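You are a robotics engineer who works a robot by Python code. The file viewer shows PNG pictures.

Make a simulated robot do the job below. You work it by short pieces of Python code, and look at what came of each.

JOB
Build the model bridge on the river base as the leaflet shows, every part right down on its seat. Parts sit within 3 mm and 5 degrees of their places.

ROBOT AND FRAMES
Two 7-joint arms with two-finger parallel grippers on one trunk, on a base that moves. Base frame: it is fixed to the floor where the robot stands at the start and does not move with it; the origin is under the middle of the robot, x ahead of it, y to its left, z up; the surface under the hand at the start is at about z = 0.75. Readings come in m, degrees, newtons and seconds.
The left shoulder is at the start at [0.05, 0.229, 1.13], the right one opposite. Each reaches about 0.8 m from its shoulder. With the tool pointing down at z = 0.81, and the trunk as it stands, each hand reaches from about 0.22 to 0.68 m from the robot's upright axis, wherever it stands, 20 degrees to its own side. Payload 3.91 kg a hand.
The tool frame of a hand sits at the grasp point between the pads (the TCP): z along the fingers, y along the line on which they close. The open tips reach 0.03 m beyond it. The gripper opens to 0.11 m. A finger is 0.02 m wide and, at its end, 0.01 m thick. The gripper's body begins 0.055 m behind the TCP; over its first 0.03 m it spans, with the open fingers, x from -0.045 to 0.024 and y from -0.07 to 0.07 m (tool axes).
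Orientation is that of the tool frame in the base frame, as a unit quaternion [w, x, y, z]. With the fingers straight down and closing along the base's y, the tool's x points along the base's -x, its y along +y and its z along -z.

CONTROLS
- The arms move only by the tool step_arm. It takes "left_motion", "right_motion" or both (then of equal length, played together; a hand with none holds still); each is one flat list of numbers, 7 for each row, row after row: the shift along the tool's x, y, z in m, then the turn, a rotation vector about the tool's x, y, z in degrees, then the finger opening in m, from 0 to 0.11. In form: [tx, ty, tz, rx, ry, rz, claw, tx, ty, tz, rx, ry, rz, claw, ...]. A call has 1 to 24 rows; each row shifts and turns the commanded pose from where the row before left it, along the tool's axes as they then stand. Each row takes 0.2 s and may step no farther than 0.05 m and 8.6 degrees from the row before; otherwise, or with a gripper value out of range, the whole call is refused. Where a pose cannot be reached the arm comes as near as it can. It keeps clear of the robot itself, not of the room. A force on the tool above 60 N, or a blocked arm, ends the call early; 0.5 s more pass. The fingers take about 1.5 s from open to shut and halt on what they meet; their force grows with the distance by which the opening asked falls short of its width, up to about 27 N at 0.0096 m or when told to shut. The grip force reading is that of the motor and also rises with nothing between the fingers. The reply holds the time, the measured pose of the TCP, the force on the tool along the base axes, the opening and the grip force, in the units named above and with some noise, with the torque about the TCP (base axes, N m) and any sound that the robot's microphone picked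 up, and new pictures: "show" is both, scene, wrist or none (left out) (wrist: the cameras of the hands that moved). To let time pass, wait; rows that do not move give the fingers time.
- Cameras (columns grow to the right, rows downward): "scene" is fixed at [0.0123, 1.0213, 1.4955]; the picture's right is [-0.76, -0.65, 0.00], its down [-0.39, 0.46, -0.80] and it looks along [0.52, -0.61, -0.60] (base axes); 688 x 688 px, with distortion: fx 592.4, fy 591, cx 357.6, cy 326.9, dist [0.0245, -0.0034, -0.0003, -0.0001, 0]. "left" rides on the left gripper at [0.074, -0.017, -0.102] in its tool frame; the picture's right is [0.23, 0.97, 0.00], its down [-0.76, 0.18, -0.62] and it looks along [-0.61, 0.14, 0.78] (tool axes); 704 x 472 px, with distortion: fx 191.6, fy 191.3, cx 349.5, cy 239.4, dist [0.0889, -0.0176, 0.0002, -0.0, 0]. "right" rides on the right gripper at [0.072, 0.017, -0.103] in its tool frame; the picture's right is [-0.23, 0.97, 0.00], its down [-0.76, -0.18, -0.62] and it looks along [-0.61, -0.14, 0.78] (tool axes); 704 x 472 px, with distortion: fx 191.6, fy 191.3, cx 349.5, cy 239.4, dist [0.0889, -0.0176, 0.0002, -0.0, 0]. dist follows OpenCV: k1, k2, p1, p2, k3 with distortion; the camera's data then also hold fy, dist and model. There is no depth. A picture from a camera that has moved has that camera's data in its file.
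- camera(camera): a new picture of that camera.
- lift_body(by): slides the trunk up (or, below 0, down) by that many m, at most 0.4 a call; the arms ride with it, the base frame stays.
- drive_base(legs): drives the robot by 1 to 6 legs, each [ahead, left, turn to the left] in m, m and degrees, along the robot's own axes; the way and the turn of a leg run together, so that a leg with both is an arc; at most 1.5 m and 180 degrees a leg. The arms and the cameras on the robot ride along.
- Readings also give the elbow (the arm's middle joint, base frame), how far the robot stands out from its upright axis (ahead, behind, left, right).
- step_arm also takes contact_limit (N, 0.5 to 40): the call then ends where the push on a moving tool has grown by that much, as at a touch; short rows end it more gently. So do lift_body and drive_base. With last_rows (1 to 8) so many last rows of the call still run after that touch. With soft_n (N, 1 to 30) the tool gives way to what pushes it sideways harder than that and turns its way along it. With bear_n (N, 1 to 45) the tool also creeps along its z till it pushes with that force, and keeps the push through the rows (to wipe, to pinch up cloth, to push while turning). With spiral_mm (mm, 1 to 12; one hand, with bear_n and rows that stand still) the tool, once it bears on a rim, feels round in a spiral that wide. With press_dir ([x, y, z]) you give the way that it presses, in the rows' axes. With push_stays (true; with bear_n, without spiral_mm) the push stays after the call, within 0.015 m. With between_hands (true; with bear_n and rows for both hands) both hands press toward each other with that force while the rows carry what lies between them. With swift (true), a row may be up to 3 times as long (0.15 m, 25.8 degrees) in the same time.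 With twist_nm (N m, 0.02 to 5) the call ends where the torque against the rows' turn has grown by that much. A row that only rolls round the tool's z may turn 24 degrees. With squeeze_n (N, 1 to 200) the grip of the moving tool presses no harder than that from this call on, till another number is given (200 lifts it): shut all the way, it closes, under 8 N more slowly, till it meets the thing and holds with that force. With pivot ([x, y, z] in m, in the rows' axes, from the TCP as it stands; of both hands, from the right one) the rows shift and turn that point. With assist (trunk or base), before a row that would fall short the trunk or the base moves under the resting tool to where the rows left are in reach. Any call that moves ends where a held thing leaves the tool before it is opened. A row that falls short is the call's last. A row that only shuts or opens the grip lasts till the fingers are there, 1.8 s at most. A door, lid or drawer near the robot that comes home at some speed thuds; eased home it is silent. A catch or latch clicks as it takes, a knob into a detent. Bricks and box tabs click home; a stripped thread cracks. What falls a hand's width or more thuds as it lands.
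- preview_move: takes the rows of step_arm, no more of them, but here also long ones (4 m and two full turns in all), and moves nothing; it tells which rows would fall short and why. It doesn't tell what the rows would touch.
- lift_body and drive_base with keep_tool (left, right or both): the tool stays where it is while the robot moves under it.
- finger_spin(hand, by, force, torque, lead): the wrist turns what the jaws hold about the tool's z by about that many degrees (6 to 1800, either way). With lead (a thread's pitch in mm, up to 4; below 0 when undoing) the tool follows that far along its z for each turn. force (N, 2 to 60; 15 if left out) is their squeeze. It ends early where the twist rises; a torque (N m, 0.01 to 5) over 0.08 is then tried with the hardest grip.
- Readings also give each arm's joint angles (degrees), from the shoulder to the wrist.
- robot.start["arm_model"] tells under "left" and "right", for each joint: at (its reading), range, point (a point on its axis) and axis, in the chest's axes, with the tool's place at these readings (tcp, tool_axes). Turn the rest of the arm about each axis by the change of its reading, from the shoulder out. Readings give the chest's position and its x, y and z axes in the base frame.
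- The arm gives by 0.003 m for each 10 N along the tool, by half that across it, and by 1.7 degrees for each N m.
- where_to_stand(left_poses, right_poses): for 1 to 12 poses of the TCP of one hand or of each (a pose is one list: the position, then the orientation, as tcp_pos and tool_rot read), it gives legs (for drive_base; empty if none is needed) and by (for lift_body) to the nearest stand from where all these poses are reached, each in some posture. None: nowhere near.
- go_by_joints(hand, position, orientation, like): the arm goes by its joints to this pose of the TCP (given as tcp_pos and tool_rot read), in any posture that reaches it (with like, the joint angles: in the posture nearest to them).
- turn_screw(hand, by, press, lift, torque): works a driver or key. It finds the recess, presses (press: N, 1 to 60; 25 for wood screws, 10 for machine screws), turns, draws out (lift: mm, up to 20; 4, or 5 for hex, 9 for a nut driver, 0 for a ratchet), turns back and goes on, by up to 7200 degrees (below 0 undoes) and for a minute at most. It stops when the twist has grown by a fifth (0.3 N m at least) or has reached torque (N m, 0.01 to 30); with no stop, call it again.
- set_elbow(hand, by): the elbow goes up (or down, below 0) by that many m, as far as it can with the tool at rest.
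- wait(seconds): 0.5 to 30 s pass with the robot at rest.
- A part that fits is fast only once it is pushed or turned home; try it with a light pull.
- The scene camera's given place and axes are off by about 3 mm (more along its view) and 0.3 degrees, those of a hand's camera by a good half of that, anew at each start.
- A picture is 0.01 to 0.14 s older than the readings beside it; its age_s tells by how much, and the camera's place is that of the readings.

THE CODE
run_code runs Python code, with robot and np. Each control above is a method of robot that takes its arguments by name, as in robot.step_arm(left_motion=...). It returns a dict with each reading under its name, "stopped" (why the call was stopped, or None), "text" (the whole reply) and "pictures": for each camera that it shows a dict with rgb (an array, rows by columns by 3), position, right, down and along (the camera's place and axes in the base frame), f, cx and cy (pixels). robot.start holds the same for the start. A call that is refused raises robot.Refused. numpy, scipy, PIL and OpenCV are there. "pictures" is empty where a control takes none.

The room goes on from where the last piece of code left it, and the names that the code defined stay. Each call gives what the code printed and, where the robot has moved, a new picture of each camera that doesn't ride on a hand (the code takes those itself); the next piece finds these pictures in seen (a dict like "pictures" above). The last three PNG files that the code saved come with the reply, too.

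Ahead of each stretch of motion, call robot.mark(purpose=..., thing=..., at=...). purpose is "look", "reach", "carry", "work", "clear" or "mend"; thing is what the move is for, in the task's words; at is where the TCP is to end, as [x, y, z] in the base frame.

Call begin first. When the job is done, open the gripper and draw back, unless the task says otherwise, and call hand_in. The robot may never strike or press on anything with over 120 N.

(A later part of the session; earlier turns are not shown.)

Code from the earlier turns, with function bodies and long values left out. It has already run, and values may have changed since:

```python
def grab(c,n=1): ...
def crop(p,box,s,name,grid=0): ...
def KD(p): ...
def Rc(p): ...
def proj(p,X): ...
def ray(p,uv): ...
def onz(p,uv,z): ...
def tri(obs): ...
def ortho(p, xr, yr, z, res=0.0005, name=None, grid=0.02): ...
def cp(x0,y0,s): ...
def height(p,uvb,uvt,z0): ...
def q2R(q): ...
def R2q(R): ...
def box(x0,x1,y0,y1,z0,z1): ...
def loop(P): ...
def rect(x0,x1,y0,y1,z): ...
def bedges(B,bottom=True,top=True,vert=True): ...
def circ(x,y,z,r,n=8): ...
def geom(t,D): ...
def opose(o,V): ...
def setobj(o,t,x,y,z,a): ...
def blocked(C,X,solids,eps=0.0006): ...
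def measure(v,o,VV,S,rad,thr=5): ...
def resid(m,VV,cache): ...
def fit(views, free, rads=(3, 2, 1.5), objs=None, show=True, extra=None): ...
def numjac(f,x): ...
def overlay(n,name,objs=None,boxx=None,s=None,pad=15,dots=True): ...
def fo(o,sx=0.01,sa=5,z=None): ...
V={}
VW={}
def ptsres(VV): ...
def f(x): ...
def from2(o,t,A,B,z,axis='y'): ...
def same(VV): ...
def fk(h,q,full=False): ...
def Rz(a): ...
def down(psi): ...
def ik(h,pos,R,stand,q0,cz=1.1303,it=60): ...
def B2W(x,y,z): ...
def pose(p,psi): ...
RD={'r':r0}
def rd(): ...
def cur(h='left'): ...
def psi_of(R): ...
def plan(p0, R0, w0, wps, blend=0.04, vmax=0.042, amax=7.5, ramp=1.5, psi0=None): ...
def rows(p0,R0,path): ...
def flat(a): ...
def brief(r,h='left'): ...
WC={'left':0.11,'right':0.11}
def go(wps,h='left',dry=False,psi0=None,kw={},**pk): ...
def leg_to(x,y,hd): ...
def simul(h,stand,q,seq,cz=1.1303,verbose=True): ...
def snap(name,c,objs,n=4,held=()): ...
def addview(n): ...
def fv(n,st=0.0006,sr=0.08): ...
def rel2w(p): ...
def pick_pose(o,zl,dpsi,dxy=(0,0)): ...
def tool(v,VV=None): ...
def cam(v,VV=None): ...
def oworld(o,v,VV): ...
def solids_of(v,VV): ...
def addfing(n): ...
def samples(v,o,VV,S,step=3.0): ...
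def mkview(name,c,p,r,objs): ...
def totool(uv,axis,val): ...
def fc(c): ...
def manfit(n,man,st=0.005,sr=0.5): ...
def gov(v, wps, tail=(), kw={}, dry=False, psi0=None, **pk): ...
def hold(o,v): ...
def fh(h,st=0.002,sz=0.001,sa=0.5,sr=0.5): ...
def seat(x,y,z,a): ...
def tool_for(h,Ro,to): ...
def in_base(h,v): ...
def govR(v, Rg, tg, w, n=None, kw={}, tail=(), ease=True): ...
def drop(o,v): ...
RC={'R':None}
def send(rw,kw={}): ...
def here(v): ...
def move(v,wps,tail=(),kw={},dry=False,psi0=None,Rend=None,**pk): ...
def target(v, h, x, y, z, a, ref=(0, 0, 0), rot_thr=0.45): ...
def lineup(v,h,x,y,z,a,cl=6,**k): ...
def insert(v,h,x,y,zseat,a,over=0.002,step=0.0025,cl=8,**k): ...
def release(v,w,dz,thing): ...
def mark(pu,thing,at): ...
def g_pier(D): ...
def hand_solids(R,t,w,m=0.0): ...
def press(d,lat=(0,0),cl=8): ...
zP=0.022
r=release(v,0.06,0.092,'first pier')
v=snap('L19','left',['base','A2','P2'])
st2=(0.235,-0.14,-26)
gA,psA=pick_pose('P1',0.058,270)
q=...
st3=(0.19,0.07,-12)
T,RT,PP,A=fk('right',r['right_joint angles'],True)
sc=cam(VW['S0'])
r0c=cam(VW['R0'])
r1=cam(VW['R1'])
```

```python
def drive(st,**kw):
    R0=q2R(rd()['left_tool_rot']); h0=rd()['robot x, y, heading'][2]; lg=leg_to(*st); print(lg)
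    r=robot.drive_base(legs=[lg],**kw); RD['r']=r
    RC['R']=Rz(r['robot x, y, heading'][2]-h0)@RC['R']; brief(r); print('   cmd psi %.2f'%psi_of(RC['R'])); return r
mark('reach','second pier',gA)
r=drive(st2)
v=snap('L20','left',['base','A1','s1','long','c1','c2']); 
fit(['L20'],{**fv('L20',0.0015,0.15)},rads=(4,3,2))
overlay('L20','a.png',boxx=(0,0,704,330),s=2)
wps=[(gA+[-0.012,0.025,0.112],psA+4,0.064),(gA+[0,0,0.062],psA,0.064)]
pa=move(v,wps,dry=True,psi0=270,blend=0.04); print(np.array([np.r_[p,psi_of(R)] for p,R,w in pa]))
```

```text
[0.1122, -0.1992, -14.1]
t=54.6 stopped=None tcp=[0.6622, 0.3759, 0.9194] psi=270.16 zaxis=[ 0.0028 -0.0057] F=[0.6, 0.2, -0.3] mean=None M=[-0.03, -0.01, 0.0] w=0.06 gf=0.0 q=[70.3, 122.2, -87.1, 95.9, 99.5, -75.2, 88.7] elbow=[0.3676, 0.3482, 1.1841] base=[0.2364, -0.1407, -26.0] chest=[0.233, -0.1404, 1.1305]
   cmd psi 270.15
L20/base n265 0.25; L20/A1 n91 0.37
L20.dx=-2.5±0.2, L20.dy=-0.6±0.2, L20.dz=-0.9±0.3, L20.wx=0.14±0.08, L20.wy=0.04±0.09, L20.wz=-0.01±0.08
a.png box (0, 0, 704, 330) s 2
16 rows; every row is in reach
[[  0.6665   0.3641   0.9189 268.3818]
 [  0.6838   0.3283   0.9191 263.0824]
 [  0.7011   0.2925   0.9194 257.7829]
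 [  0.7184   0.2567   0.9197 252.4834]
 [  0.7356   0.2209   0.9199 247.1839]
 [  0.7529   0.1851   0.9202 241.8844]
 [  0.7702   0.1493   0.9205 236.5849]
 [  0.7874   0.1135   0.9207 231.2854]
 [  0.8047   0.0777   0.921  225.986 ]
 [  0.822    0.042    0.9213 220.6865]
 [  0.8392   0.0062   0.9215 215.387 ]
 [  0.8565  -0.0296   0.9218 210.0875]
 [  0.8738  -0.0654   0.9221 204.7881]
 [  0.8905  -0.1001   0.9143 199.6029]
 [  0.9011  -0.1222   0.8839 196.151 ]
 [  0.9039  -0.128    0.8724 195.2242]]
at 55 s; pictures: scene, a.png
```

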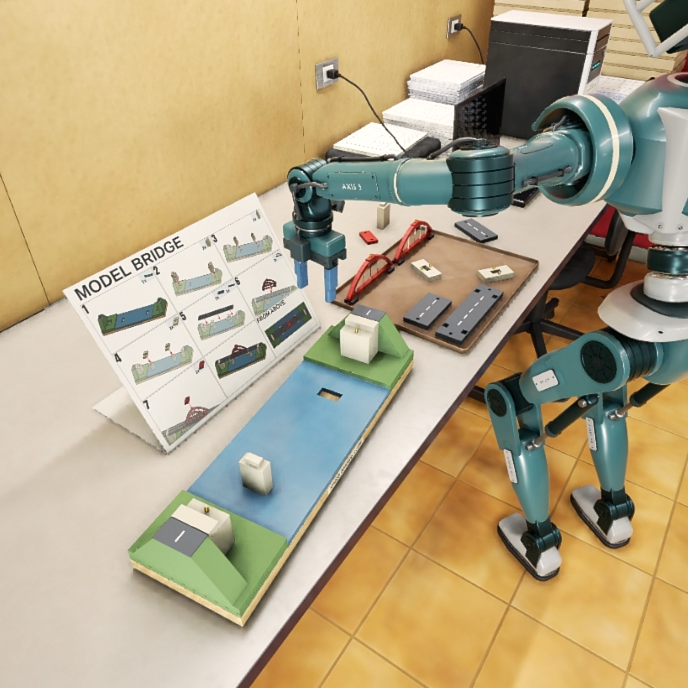

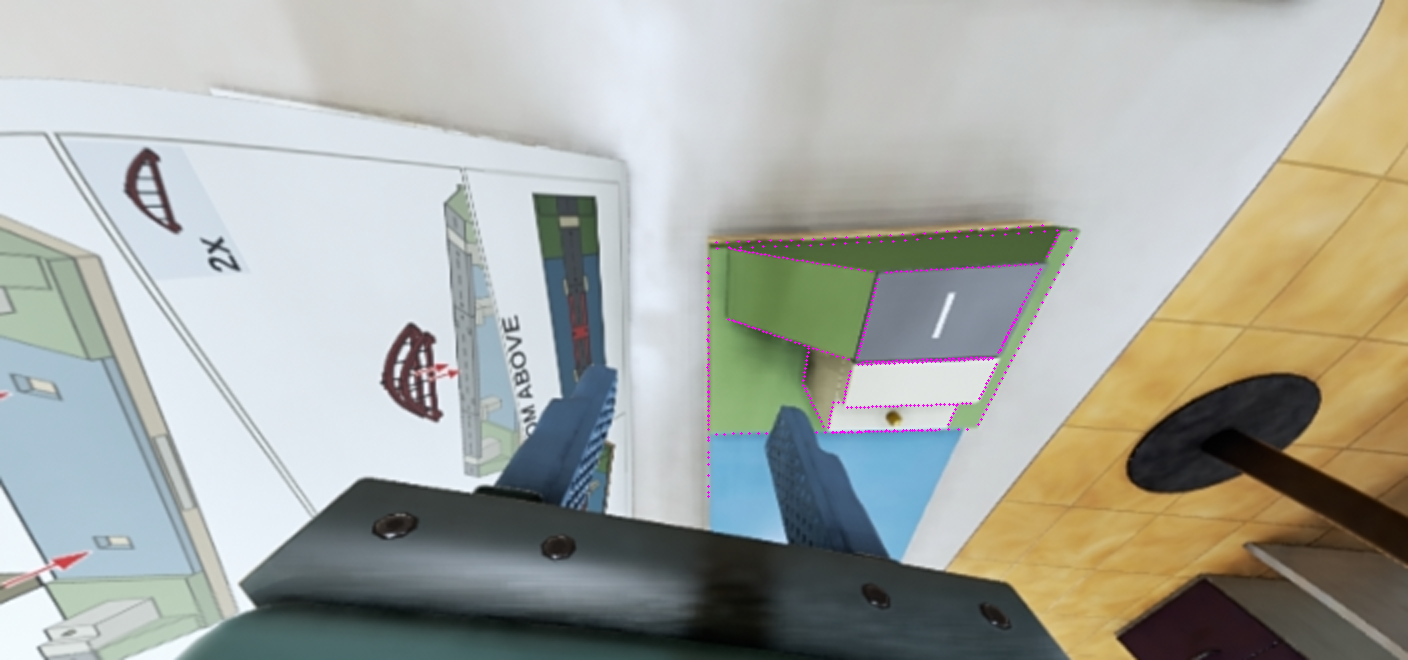

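```python
snap('S2','scene',['base','A1','A2','P2','long','s1','s2','c1','c2','br','P1'],8)
r=move(v,wps,psi0=270,blend=0.04,ramp=2)
v=snap('L21','left',['P1','br','c1','c2','s1','s2']); print(tool(v)[1])
overlay('L21','a.png',boxx=(0,0,704,330),s=2)
```

```text
t=58.3 stopped=None tcp=[0.9057, -0.1286, 0.8754] psi=195.17 zaxis=[0.0017 0.0022] F=[-0.1, 0.9, 0.1] mean=None M=[0.0, 0.0, 0.03] w=0.0642 gf=0.1 q=[77.2, 34.3, -76.4, 55.7, 77.6, -89.2, 61.1] elbow=[0.6803, 0.0739, 1.0726] base=[0.2365, -0.1411, -26.0] chest=[0.2322, -0.1404, 1.1286]
   >> left joints allow a turn about the tool's z of: [230.0, -110.0]
   cmd psi 195.22 [0. 0.]
[ 0.9066 -0.1293  0.8774]
a.png box (0, 0, 704, 330) s 2
at 58 s; pictures: scene, a.png
```

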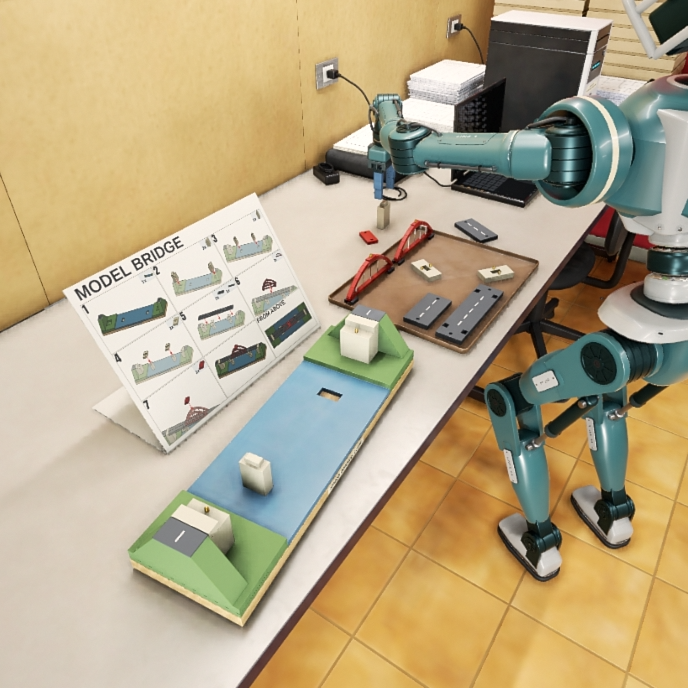

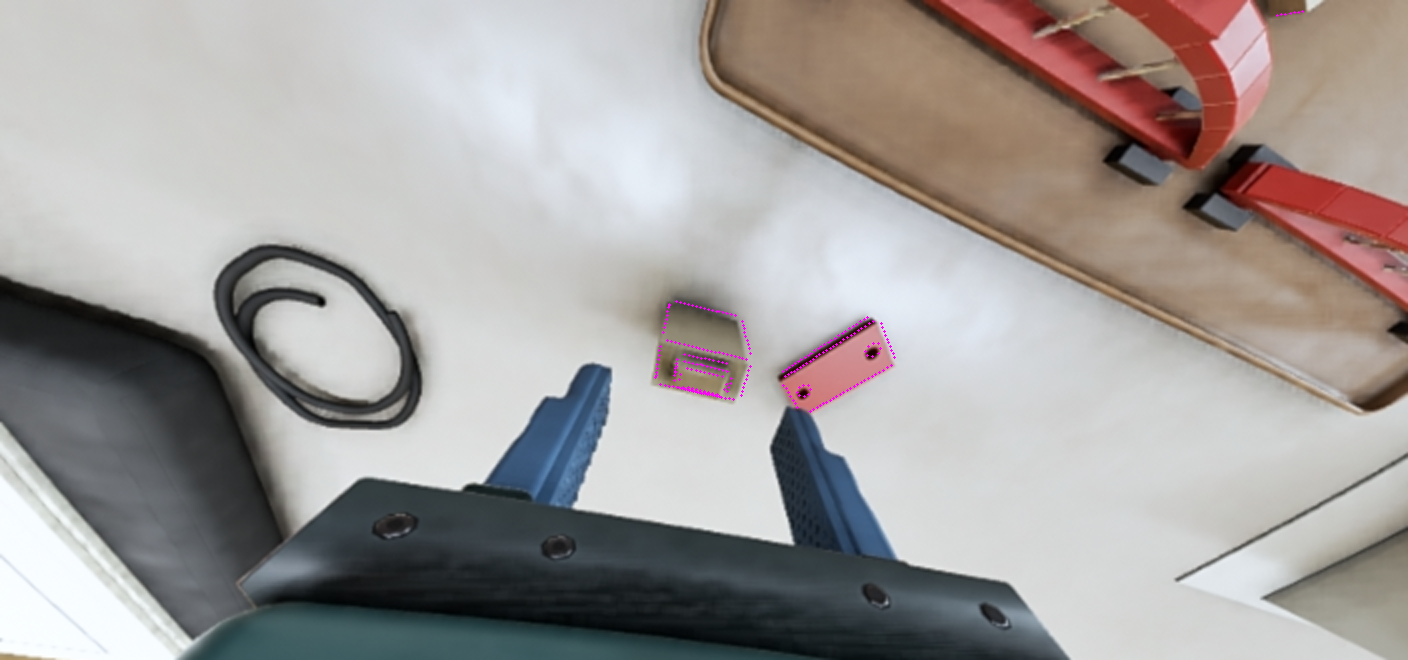

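```python
v['objs']=['P1','br']
fit(['L21','S2'],{**fv('L21',0.001,0.12),**fo('P1',0.003,3),**fo('br',0.003,3),'rx':0.002,'ry':0.001,'rh':0.001,'rhx':0.001,'rhr':0.001},objs=['P1','br'],rads=(3,2,1.5))
overlay('L21','a.png',boxx=(310,135,460,220),s=9)
crop(v,(440,0,704,150),5,'b.png',20)
```

```text
L21/P1 n93 0.21; L21/br n75 0.07; S2/br n15 0.20; S2/P1 n22 0.15
L21.dx=-1.1±0.7, L21.dy=-0.2±0.7, L21.dz=0.1±0.8, L21.wx=0.00±0.12, L21.wy=0.02±0.12, L21.wz=0.01±0.12, P1.x=905.0±0.6, P1.y=-129.2±0.7, P1.a=-75.95±0.85, br.x=887.5±0.7, br.y=-46.4±0.7, br.a=-26.73±0.53, rx=29.0±0.5, ry=15.1±0.2, rh=8.6±0.5, rhx=21.1±0.3, rhr=3.4±0.3
a.png box (310, 135, 460, 220) s 9
at 58 s; pictures: a.png, b.png
```

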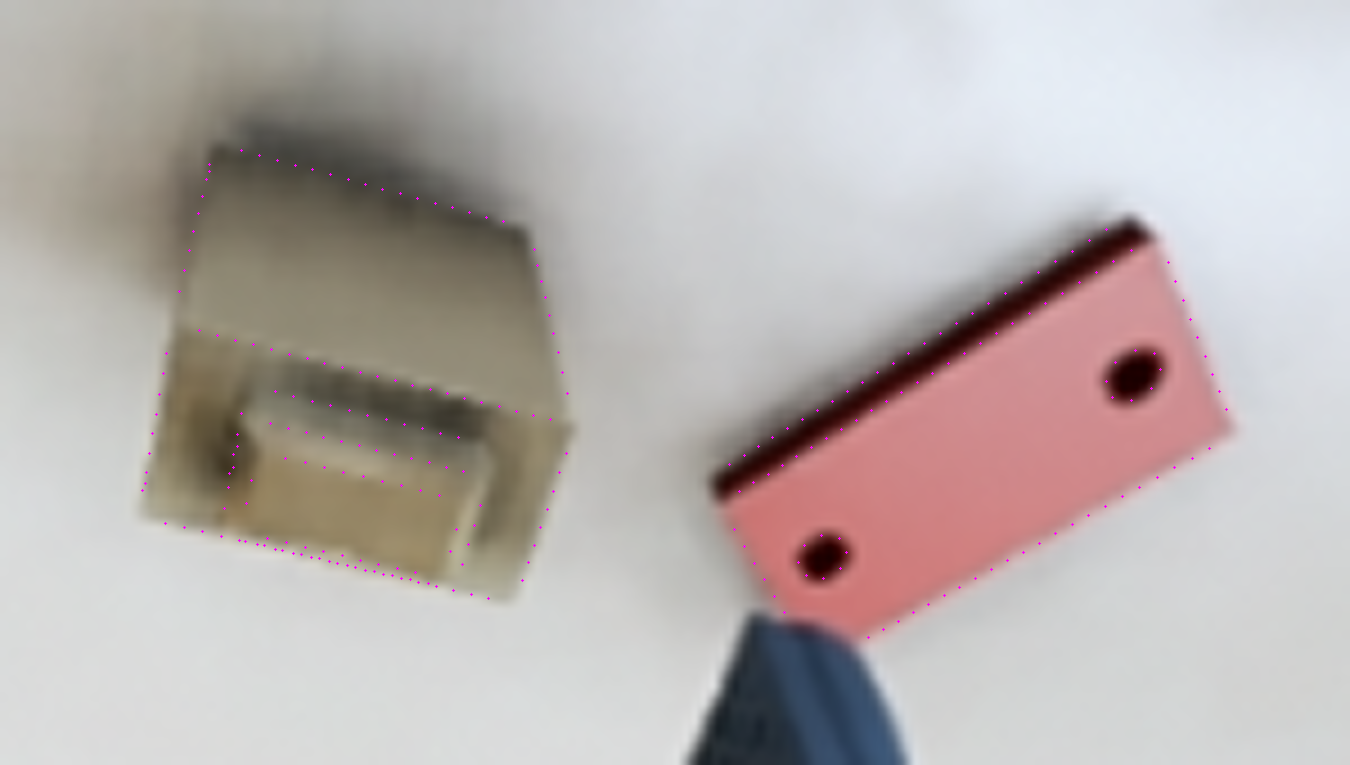

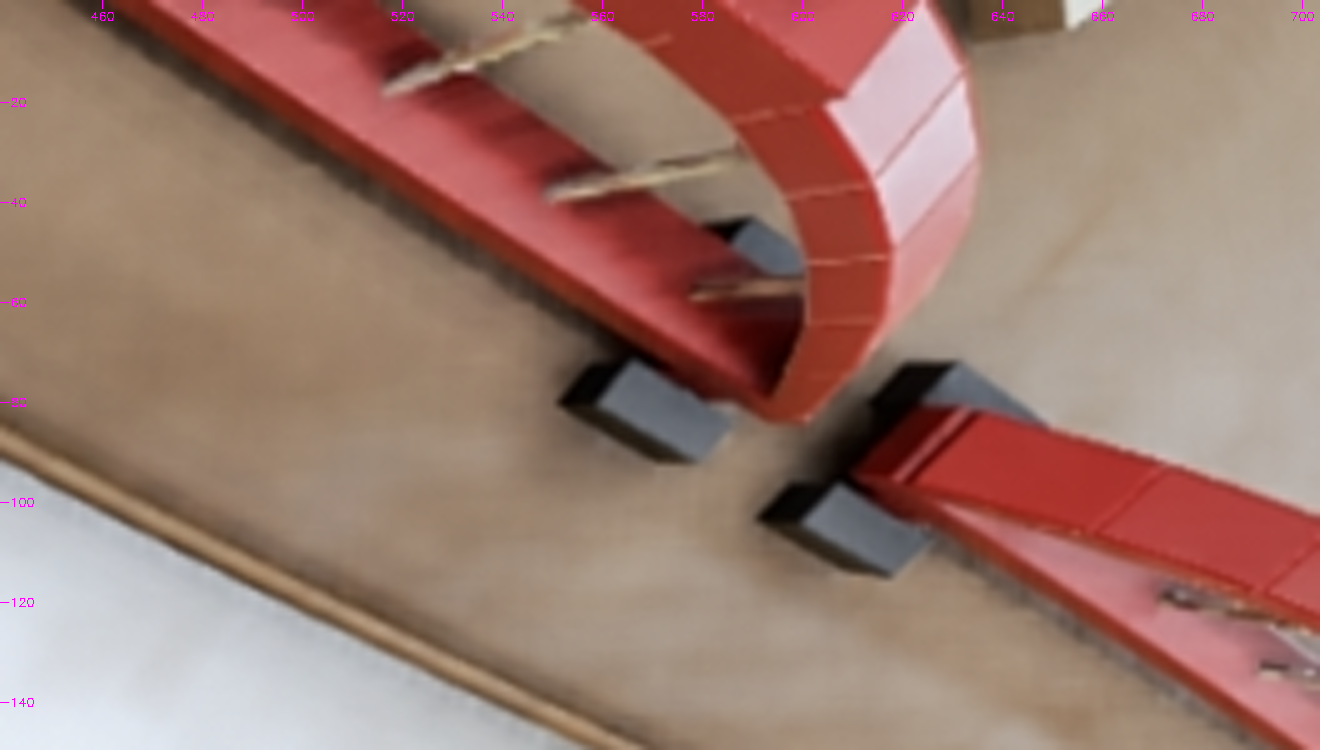

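```python
gA,psA=pick_pose('P1',0.058,270); print(gA,psA)
r=move(v,[(gA+[0,0,0.045],psA,0.058),(gA,psA,0.056)],tail=[0.02],vmax=0.03,blend=0.012)
v=snap('L22','left',['P1','br'])
fit(['L22'],fv('L22',0.001,0.12),rads=(3,2))
V['P1.a']+=180
h=hold('P1',v); fit(['L22'],fh(h),objs=[h],rads=(2,1.5))
overlay('L22','b.png',objs=[h],pad=25)
Rg,tg=tool_for(h,*seat(0,-V['up'],V['zw']+0.016,180)); print(tg,psi_of(Rg))
p0=here(v)
wps=[(np.r_[p0[:2]+[-0.005,0.005],0.95],197,0.02),(np.r_[tg[:2]+[0.015,-0.02],0.955],psi_of(Rg),0.02),(tg+[0,0,0.03],psi_of(Rg),0.02),(tg,psi_of(Rg),0.02)]
pa=move(v,wps,dry=True,blend=[0.06,0.04,0.02],ramp=2.5,Rend=Rg,vmax=0.046,amax=8.2); print(np.array([np.r_[p,psi_of(R)] for p,R,w in pa]))
```

```text
[ 0.905  -0.1292  0.8104] 194.045446603823
t=60.1 stopped=None tcp=[0.905, -0.1285, 0.8095] psi=194.01 zaxis=[0.004  0.0005] F=[0.7, 0.5, -0.1] mean=None M=[0.03, -0.02, 0.01] w=0.0394 gf=26.9 q=[71.9, 31.7, -79.4, 50.1, 77.4, -80.8, 57.7] elbow=[0.6781, 0.0606, 1.051] base=[0.2365, -0.1411, -26.0] chest=[0.2327, -0.1409, 1.1323]
   >> left joints allow a turn about the tool's z of: [230.0, -110.0]
   cmd psi 194.05 [0. 0.]
L22/P1 n135 0.26; L22/br n98 0.14
L22.dx=-1.0±0.2, L22.dy=-0.1±0.1, L22.dz=1.5±0.3, L22.wx=-0.03±0.09, L22.wy=0.02±0.11, L22.wz=-0.00±0.09
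L22/hP1 n134 0.21
hP1.x=-0.2±0.4, hP1.y=0.2±0.3, hP1.z=58.3±0.5, hP1.a=90.04±0.38, hP1.r=180.22±0.35, hP1.p=0.12±0.34
b.png box (289, 149, 406, 274) s 8
[0.538  0.477  0.8584] 284.20506704225454
22 rows; every row is in reach
[[  0.9047  -0.1289   0.8189 194.2362]
 [  0.9038  -0.128    0.8461 194.8086]
 [  0.9021  -0.1263   0.8913 195.7668]
 [  0.8939  -0.1136   0.9331 198.3293]
 [  0.8729  -0.0787   0.9502 203.8276]
 [  0.8496  -0.0398   0.9507 209.6665]
 [  0.8264  -0.0009   0.9511 215.5027]
 [  0.8032   0.038    0.9514 221.3389]
 [  0.78     0.0769   0.9517 227.1752]
 [  0.7567   0.1158   0.9521 233.0114]
 [  0.7335   0.1547   0.9524 238.8476]
 [  0.7103   0.1936   0.9527 244.6839]
 [  0.687    0.2325   0.9531 250.5202]
 [  0.6638   0.2714   0.9534 256.3564]
 [  0.6406   0.3103   0.9537 262.1927]
 [  0.6174   0.3492   0.9541 268.029 ]
 [  0.5941   0.3881   0.9544 273.8652]
 [  0.5709   0.427    0.9546 279.6938]
 [  0.5499   0.4606   0.936  283.8925]
 [  0.5397   0.4746   0.8943 284.205 ]
 [  0.538    0.477    0.8674 284.2051]
 [  0.538    0.477    0.8584 284.2051]]
at 60 s; pictures: scene, b.png
```

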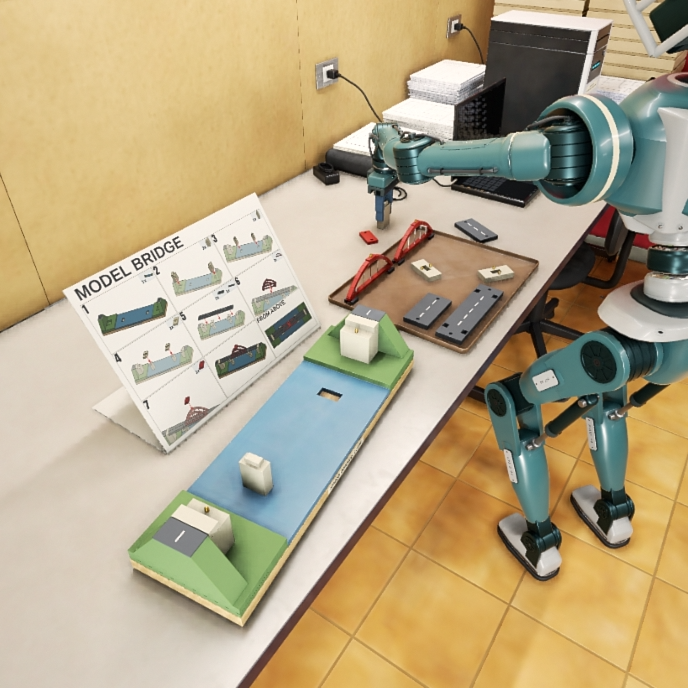

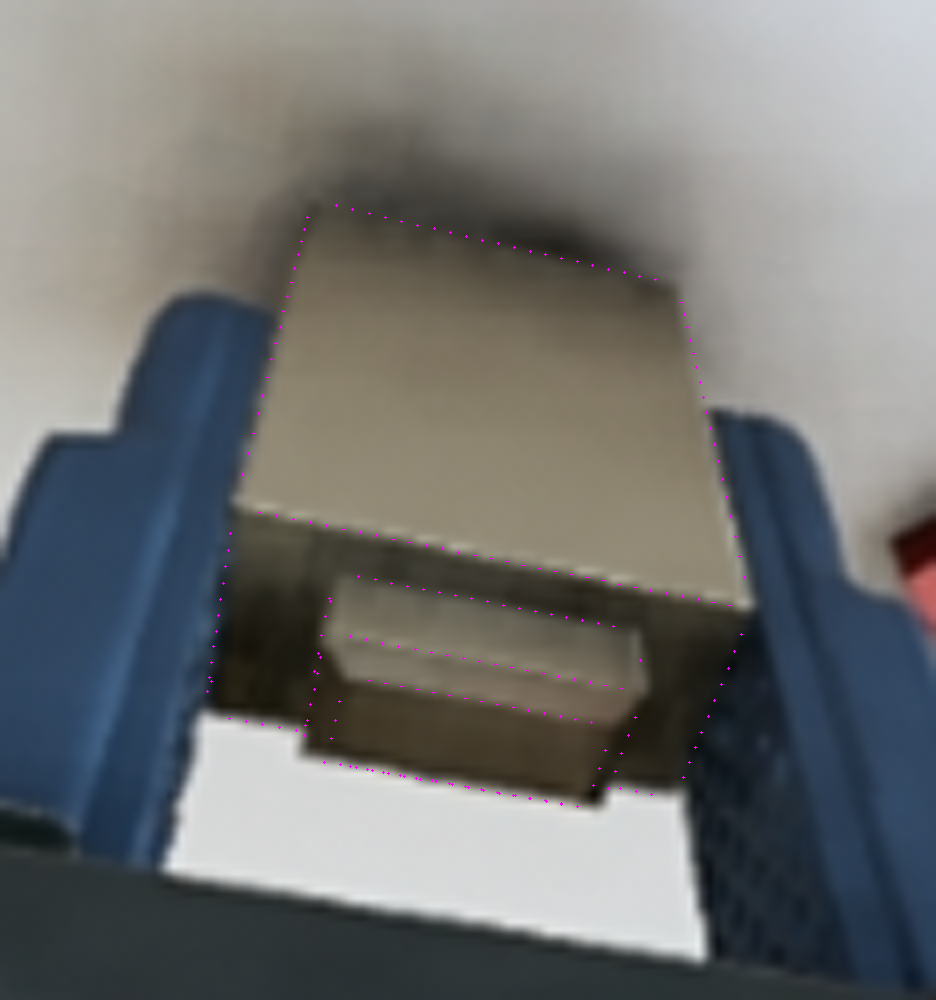

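```python
mark('carry','second pier',tool_for('hP1',*seat(0,-V['up'],zP,180))[1])
r=move(v,wps,blend=[0.06,0.04,0.02],ramp=2.5,Rend=Rg,vmax=0.046,amax=8.2)
v=snap('L23','left',['base','A1','P2'],held=['hP1']); print(tool(v)[1],tg)
fit(['L23'],{**fv('L23',0.002,0.15),**fh('hP1',0.0007,0.0005,0.4,0.4)},rads=(4,3,2,1.5))
print(in_base('hP1',v),'target',-V['up']*1000,V['zw'])
overlay('L23','a.png',boxx=(150,0,600,310),s=3); overlay('L23','b.png',boxx=(305,140,395,220),s=11)
```

```text
t=64.9 stopped=None tcp=[0.5373, 0.4774, 0.854] psi=283.97 zaxis=[0.0053 0.0035] F=[0.6, 0.8, -0.8] mean=None M=[-0.01, -0.01, 0.01] w=0.0394 gf=26.9 q=[85.0, 135.9, -107.4, 86.8, 95.1, -69.0, 79.3] elbow=[0.29, 0.3422, 1.1489] base=[0.2365, -0.1411, -26.0] chest=[0.2319, -0.1413, 1.1352]
   >> left joints allow a turn about the tool's z of: [250.0, -90.0]
   cmd psi 284.21 [0.001  0.0043]
[0.5388 0.4791 0.8546] [0.538  0.477  0.8584]
L23/base n100 0.22; L23/A1 n28 0.08; L23/hP1 n141 0.32
L23.dx=-1.0±0.2, L23.dy=-1.8±0.2, L23.dz=0.1±0.3, L23.wx=0.07±0.12, L23.wy=0.04±0.09, L23.wz=0.05±0.09, hP1.x=-0.4±0.2, hP1.y=0.2±0.3, hP1.z=58.5±0.4, hP1.a=89.95±0.33, hP1.r=180.09±0.21, hP1.p=0.20±0.27
(array([   0.29, -109.04,   44.15]), array([  -0.08,    0.28, -179.92])) target -109.49352728127941 0.03204448872455967
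a.png box (150, 0, 600, 310) s 3
b.png box (305, 140, 395, 220) s 11
at 65 s; pictures: scene, a.png, b.png
```

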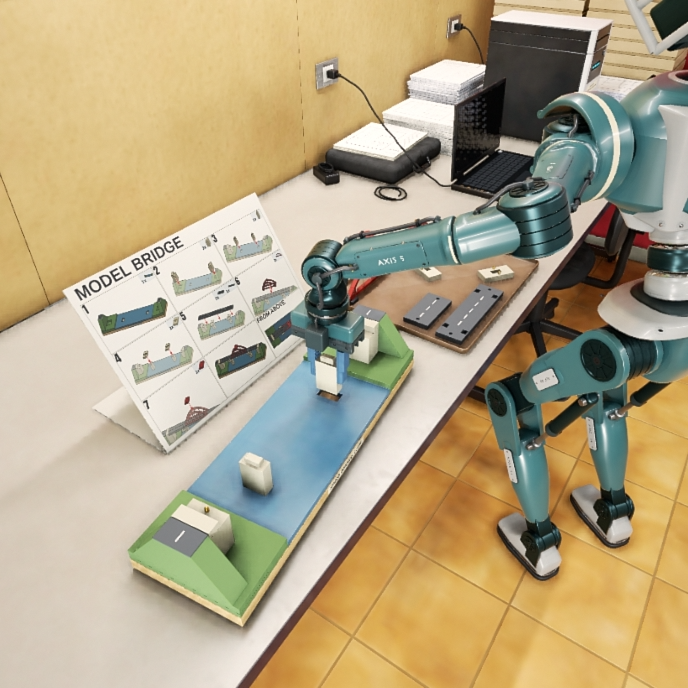

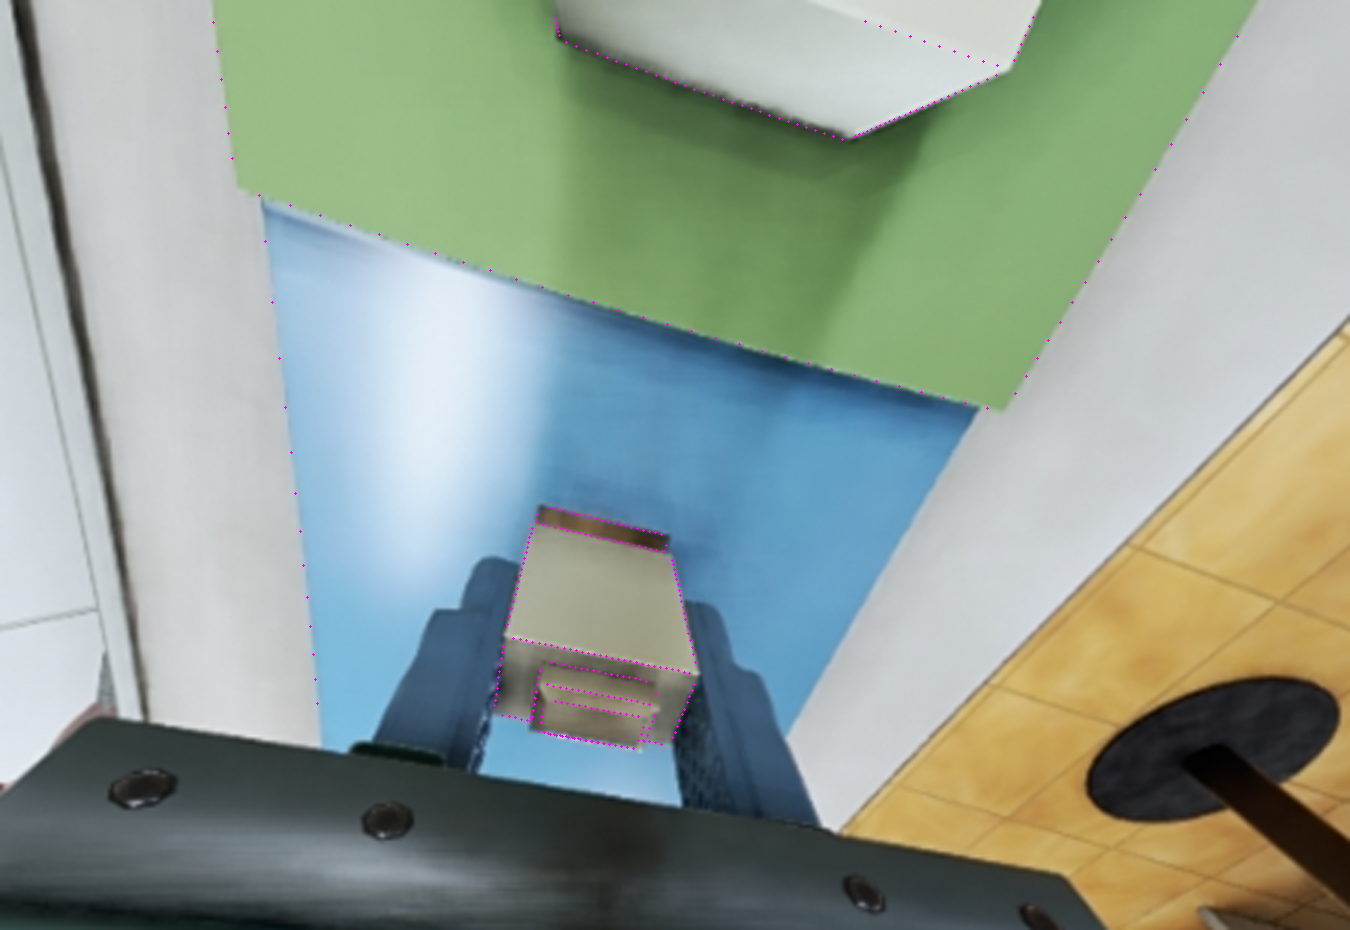

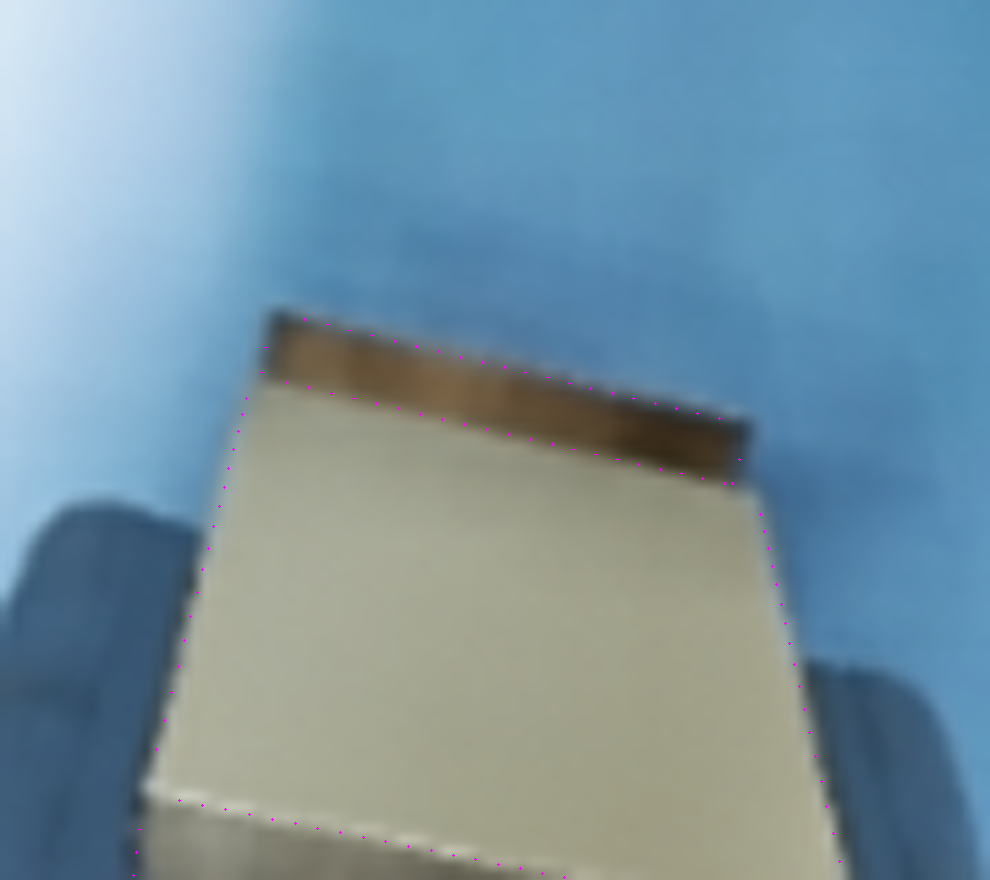

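```python
r=insert(v,'hP1',-0.0002,-V['up'],zP,180,step=0.003,over=0.003)
v=snap('L24','left',['base','A1','P2'],held=['hP1'])
fit(['L24'],{**fv('L24',0.002,0.12),**fh('hP1',0.0005,0.0005,0.3,0.3)},rads=(3,2,1.5))
print(in_base('hP1',v),'target',-V['up']*1000,zP)
overlay('L24','b.png',boxx=(280,130,420,270),s=7,dots=False)
```

```text
shift [ -0.4  -0.6 -25.1] turn [0. 0. 0.]
t=67.2 stopped=None tcp=[0.5373, 0.4779, 0.8309] psi=284.06 zaxis=[0.0033 0.0075] F=[-1.5, 1.6, 4.8] mean=[-0.84, 1.16, 4.8] M=[0.03, 0.15, 0.01] w=0.0394 gf=27.1 q=[86.9, 134.7, -111.7, 85.4, 94.2, -66.0, 79.4] elbow=[0.2969, 0.3397, 1.1372] base=[0.2365, -0.1411, -26.0] chest=[0.2316, -0.1417, 1.1353]
   >> left joints allow a turn about the tool's z of: [250.0, -90.0]
   cmd psi 284.21 [0.001  0.0043]
L24/base n90 0.24; L24/A1 n26 0.07; L24/hP1 n125 0.36
L24.dx=-0.9±0.2, L24.dy=-0.7±0.1, L24.dz=-1.4±0.2, L24.wx=0.01±0.10, L24.wy=-0.05±0.09, L24.wz=0.01±0.08, hP1.x=-0.3±0.3, hP1.y=0.2±0.2, hP1.z=58.7±0.3, hP1.a=89.92±0.28, hP1.r=180.19±0.25, hP1.p=0.17±0.23
(array([  -0.43, -109.04,   20.71]), array([  -0.15,    0.26, -179.81])) target -109.49352728127941 0.022
b.png box (280, 130, 420, 270) s 7
at 67 s; pictures: scene, b.png
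```

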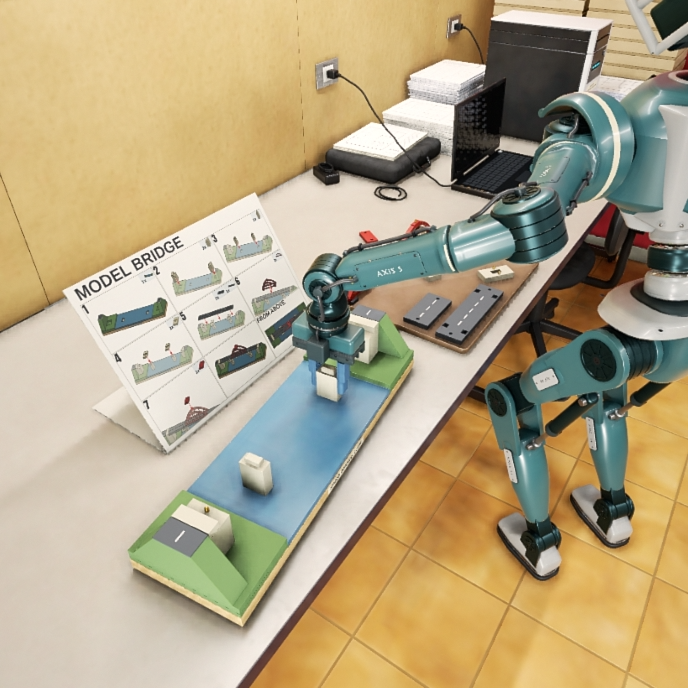

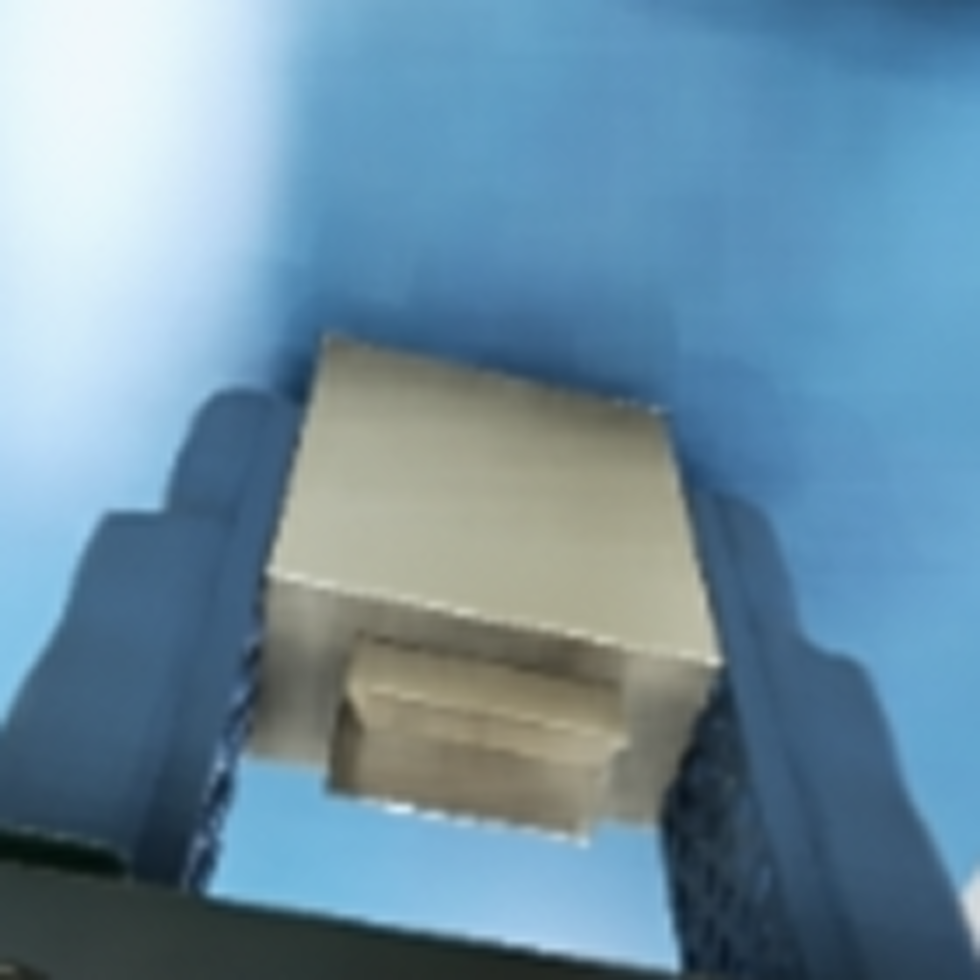

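```python
drop('P1',v)
r=release(v,0.06,0.088,'second pier')
v=snap('L25','left',['base','A1','P1'])
fit(['L25'],{**fv('L25',0.0015,0.12),**fo('P1',0.001,0.5,0.001)},rads=(3,2,1.5)); print(in_base('P1',v))
overlay('L25','a.png',boxx=(200,0,520,290),s=3)
V['c1.a']+=180
gA,psA=pick_pose('c1',0.0325,90); print(gA,psA)
wps=[(gA+[-0.012,0.035,0.13],psA+3,0.092),(gA+[0,0,0.075],psA,0.092),(gA+[0,0,0.04],psA,0.092)]
pa=move(v,wps,dry=True,psi0=284,blend=[0.05,0.02],ramp=2); print(np.array([np.r_[p,psi_of(R)] for p,R,w in pa]))
```

```text
t=69.5 stopped=None tcp=[0.5361, 0.4779, 0.9161] psi=284.06 zaxis=[ 0.0088 -0.0018] F=[-0.1, -0.1, 0.7] mean=None M=[-0.01, 0.01, 0.03] w=0.0602 gf=0.0 q=[78.9, 138.6, -96.6, 89.2, 98.9, -75.8, 78.9] elbow=[0.2814, 0.3346, 1.1757] base=[0.2365, -0.1411, -26.0] chest=[0.2319, -0.1414, 1.1352]
   >> left joints allow a turn about the tool's z of: [250.0, -90.0]
   cmd psi 284.21 [0.001  0.0043]
L25/base n99 0.20; L25/A1 n40 0.20; L25/P1 n71 0.26
L25.dx=-1.1±0.3, L25.dy=0.1±0.2, L25.dz=-0.2±0.4, L25.wx=0.01±0.11, L25.wy=0.06±0.10, L25.wz=0.04±0.10, P1.x=537.6±0.3, P1.y=477.6±0.4, P1.a=-165.67±0.46, P1.z=772.8±0.9
(array([  -0.07, -109.25,   20.8 ]), array([   0.  ,    0.  , -179.84]))
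a.png box (200, 0, 520, 290) s 3
[ 0.6722 -0.0014  0.7888] 250.5102284203214
16 rows; every row is in reach
[[  0.5392   0.4679   0.9173 283.5452]
 [  0.5472   0.4393   0.9174 281.5655]
 [  0.5578   0.4011   0.9175 278.926 ]
 [  0.5685   0.363    0.9176 276.2865]
 [  0.5791   0.3248   0.9178 273.6469]
 [  0.5897   0.2866   0.9179 271.0074]
 [  0.6004   0.2485   0.918  268.3679]
 [  0.611    0.2103   0.9182 265.7284]
 [  0.6216   0.1721   0.9183 263.0889]
 [  0.6322   0.134    0.9184 260.4494]
 [  0.6429   0.0958   0.9186 257.8099]
 [  0.6536   0.0578   0.9166 255.1576]
 [  0.6637   0.0237   0.9005 252.6283]
 [  0.6708   0.0028   0.8678 250.8646]
 [  0.6722  -0.0014   0.8387 250.5102]
 [  0.6722  -0.0014   0.8288 250.5102]]
at 70 s; pictures: scene, a.png
```

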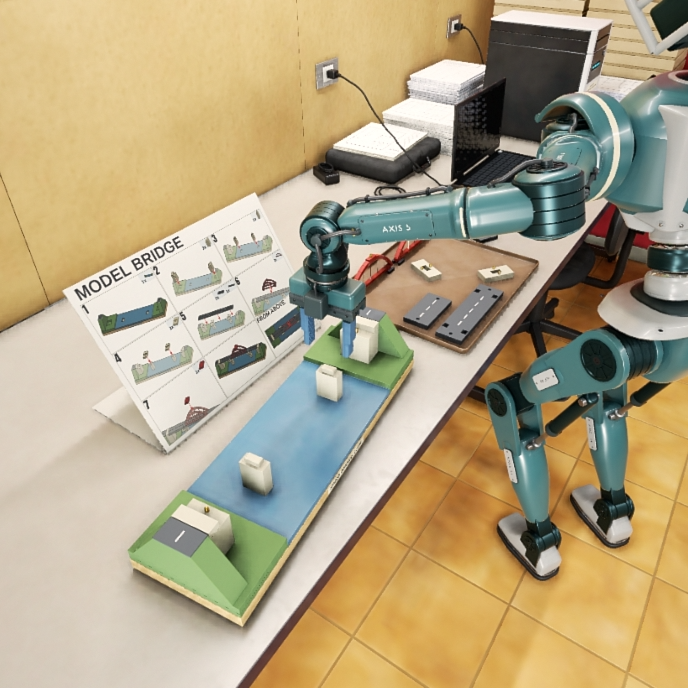

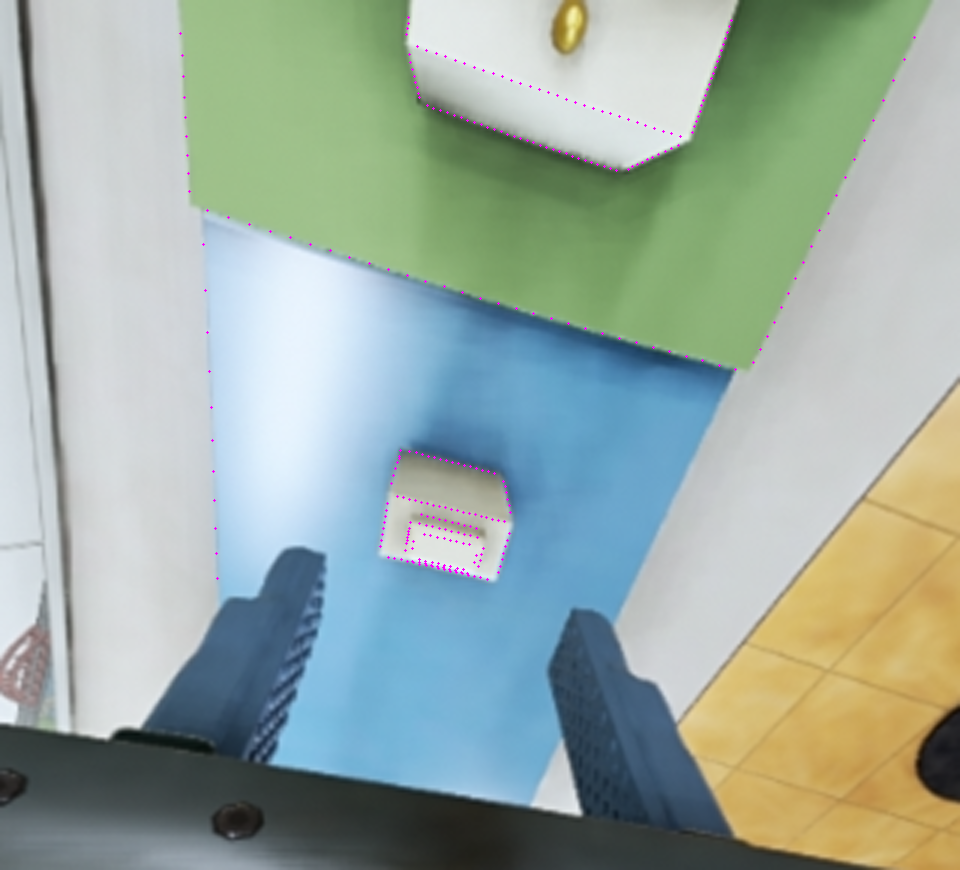

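```python
mark('reach','first pier cap',gA)
wps=[(gA+[-0.016,0.035,0.13],psA+3,0.092),(gA+[-0.004,0,0.075],psA,0.092),(gA+[-0.003,0,0.04],psA,0.092)]
r=move(v,wps,psi0=284,blend=[0.05,0.02],ramp=2)
v=snap('L26','left',['c1','c2','s1','long','s2','br']); print(tool(v)[1])
fit(['L26'],{**fv('L26',0.002,0.15)},rads=(4,3,2))
fit(['L26'],{**fo('c1',0.001,1)},objs=['c1'],rads=(2,1.5))
overlay('L26','a.png',boxx=(0,0,704,330),s=2); overlay('L26','b.png',objs=['c1'])
```

```text
t=73.3 stopped=None tcp=[0.6691, -0.0013, 0.8294] psi=250.46 zaxis=[ 0.0035 -0.0049] F=[0.8, -0.7, 0.1] mean=None M=[0.0, 0.0, 0.0] w=0.092 gf=0.1 q=[65.5, 76.9, -87.9, 125.0, 72.4, -75.3, 146.7] elbow=[0.5821, 0.2771, 1.0996] base=[0.2365, -0.1411, -26.0] chest=[0.2338, -0.14, 1.1362]
   >> left joints allow a turn about the tool's z of: [320.0, -20.0]
   cmd psi 250.51 [ 0. -0.]
[ 0.6706 -0.0009  0.83  ]
L26/c1 n120 0.21; L26/c2 n60 0.41; L26/s1 n22 0.29; L26/long n180 0.18; L26/br n144 0.16
L26.dx=-0.7±0.2, L26.dy=-0.0±0.1, L26.dz=0.8±0.1, L26.wx=0.35±0.09, L26.wy=0.05±0.04, L26.wz=-0.16±0.02
L26/c1 n120 0.21
c1.x=672.3±0.2, c1.y=-1.4±0.1, c1.a=160.34±0.27
a.png box (0, 0, 704, 330) s 2
b.png box (286, 137, 406, 227) s 10
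at 73 s; pictures: scene, a.png, b.png
```

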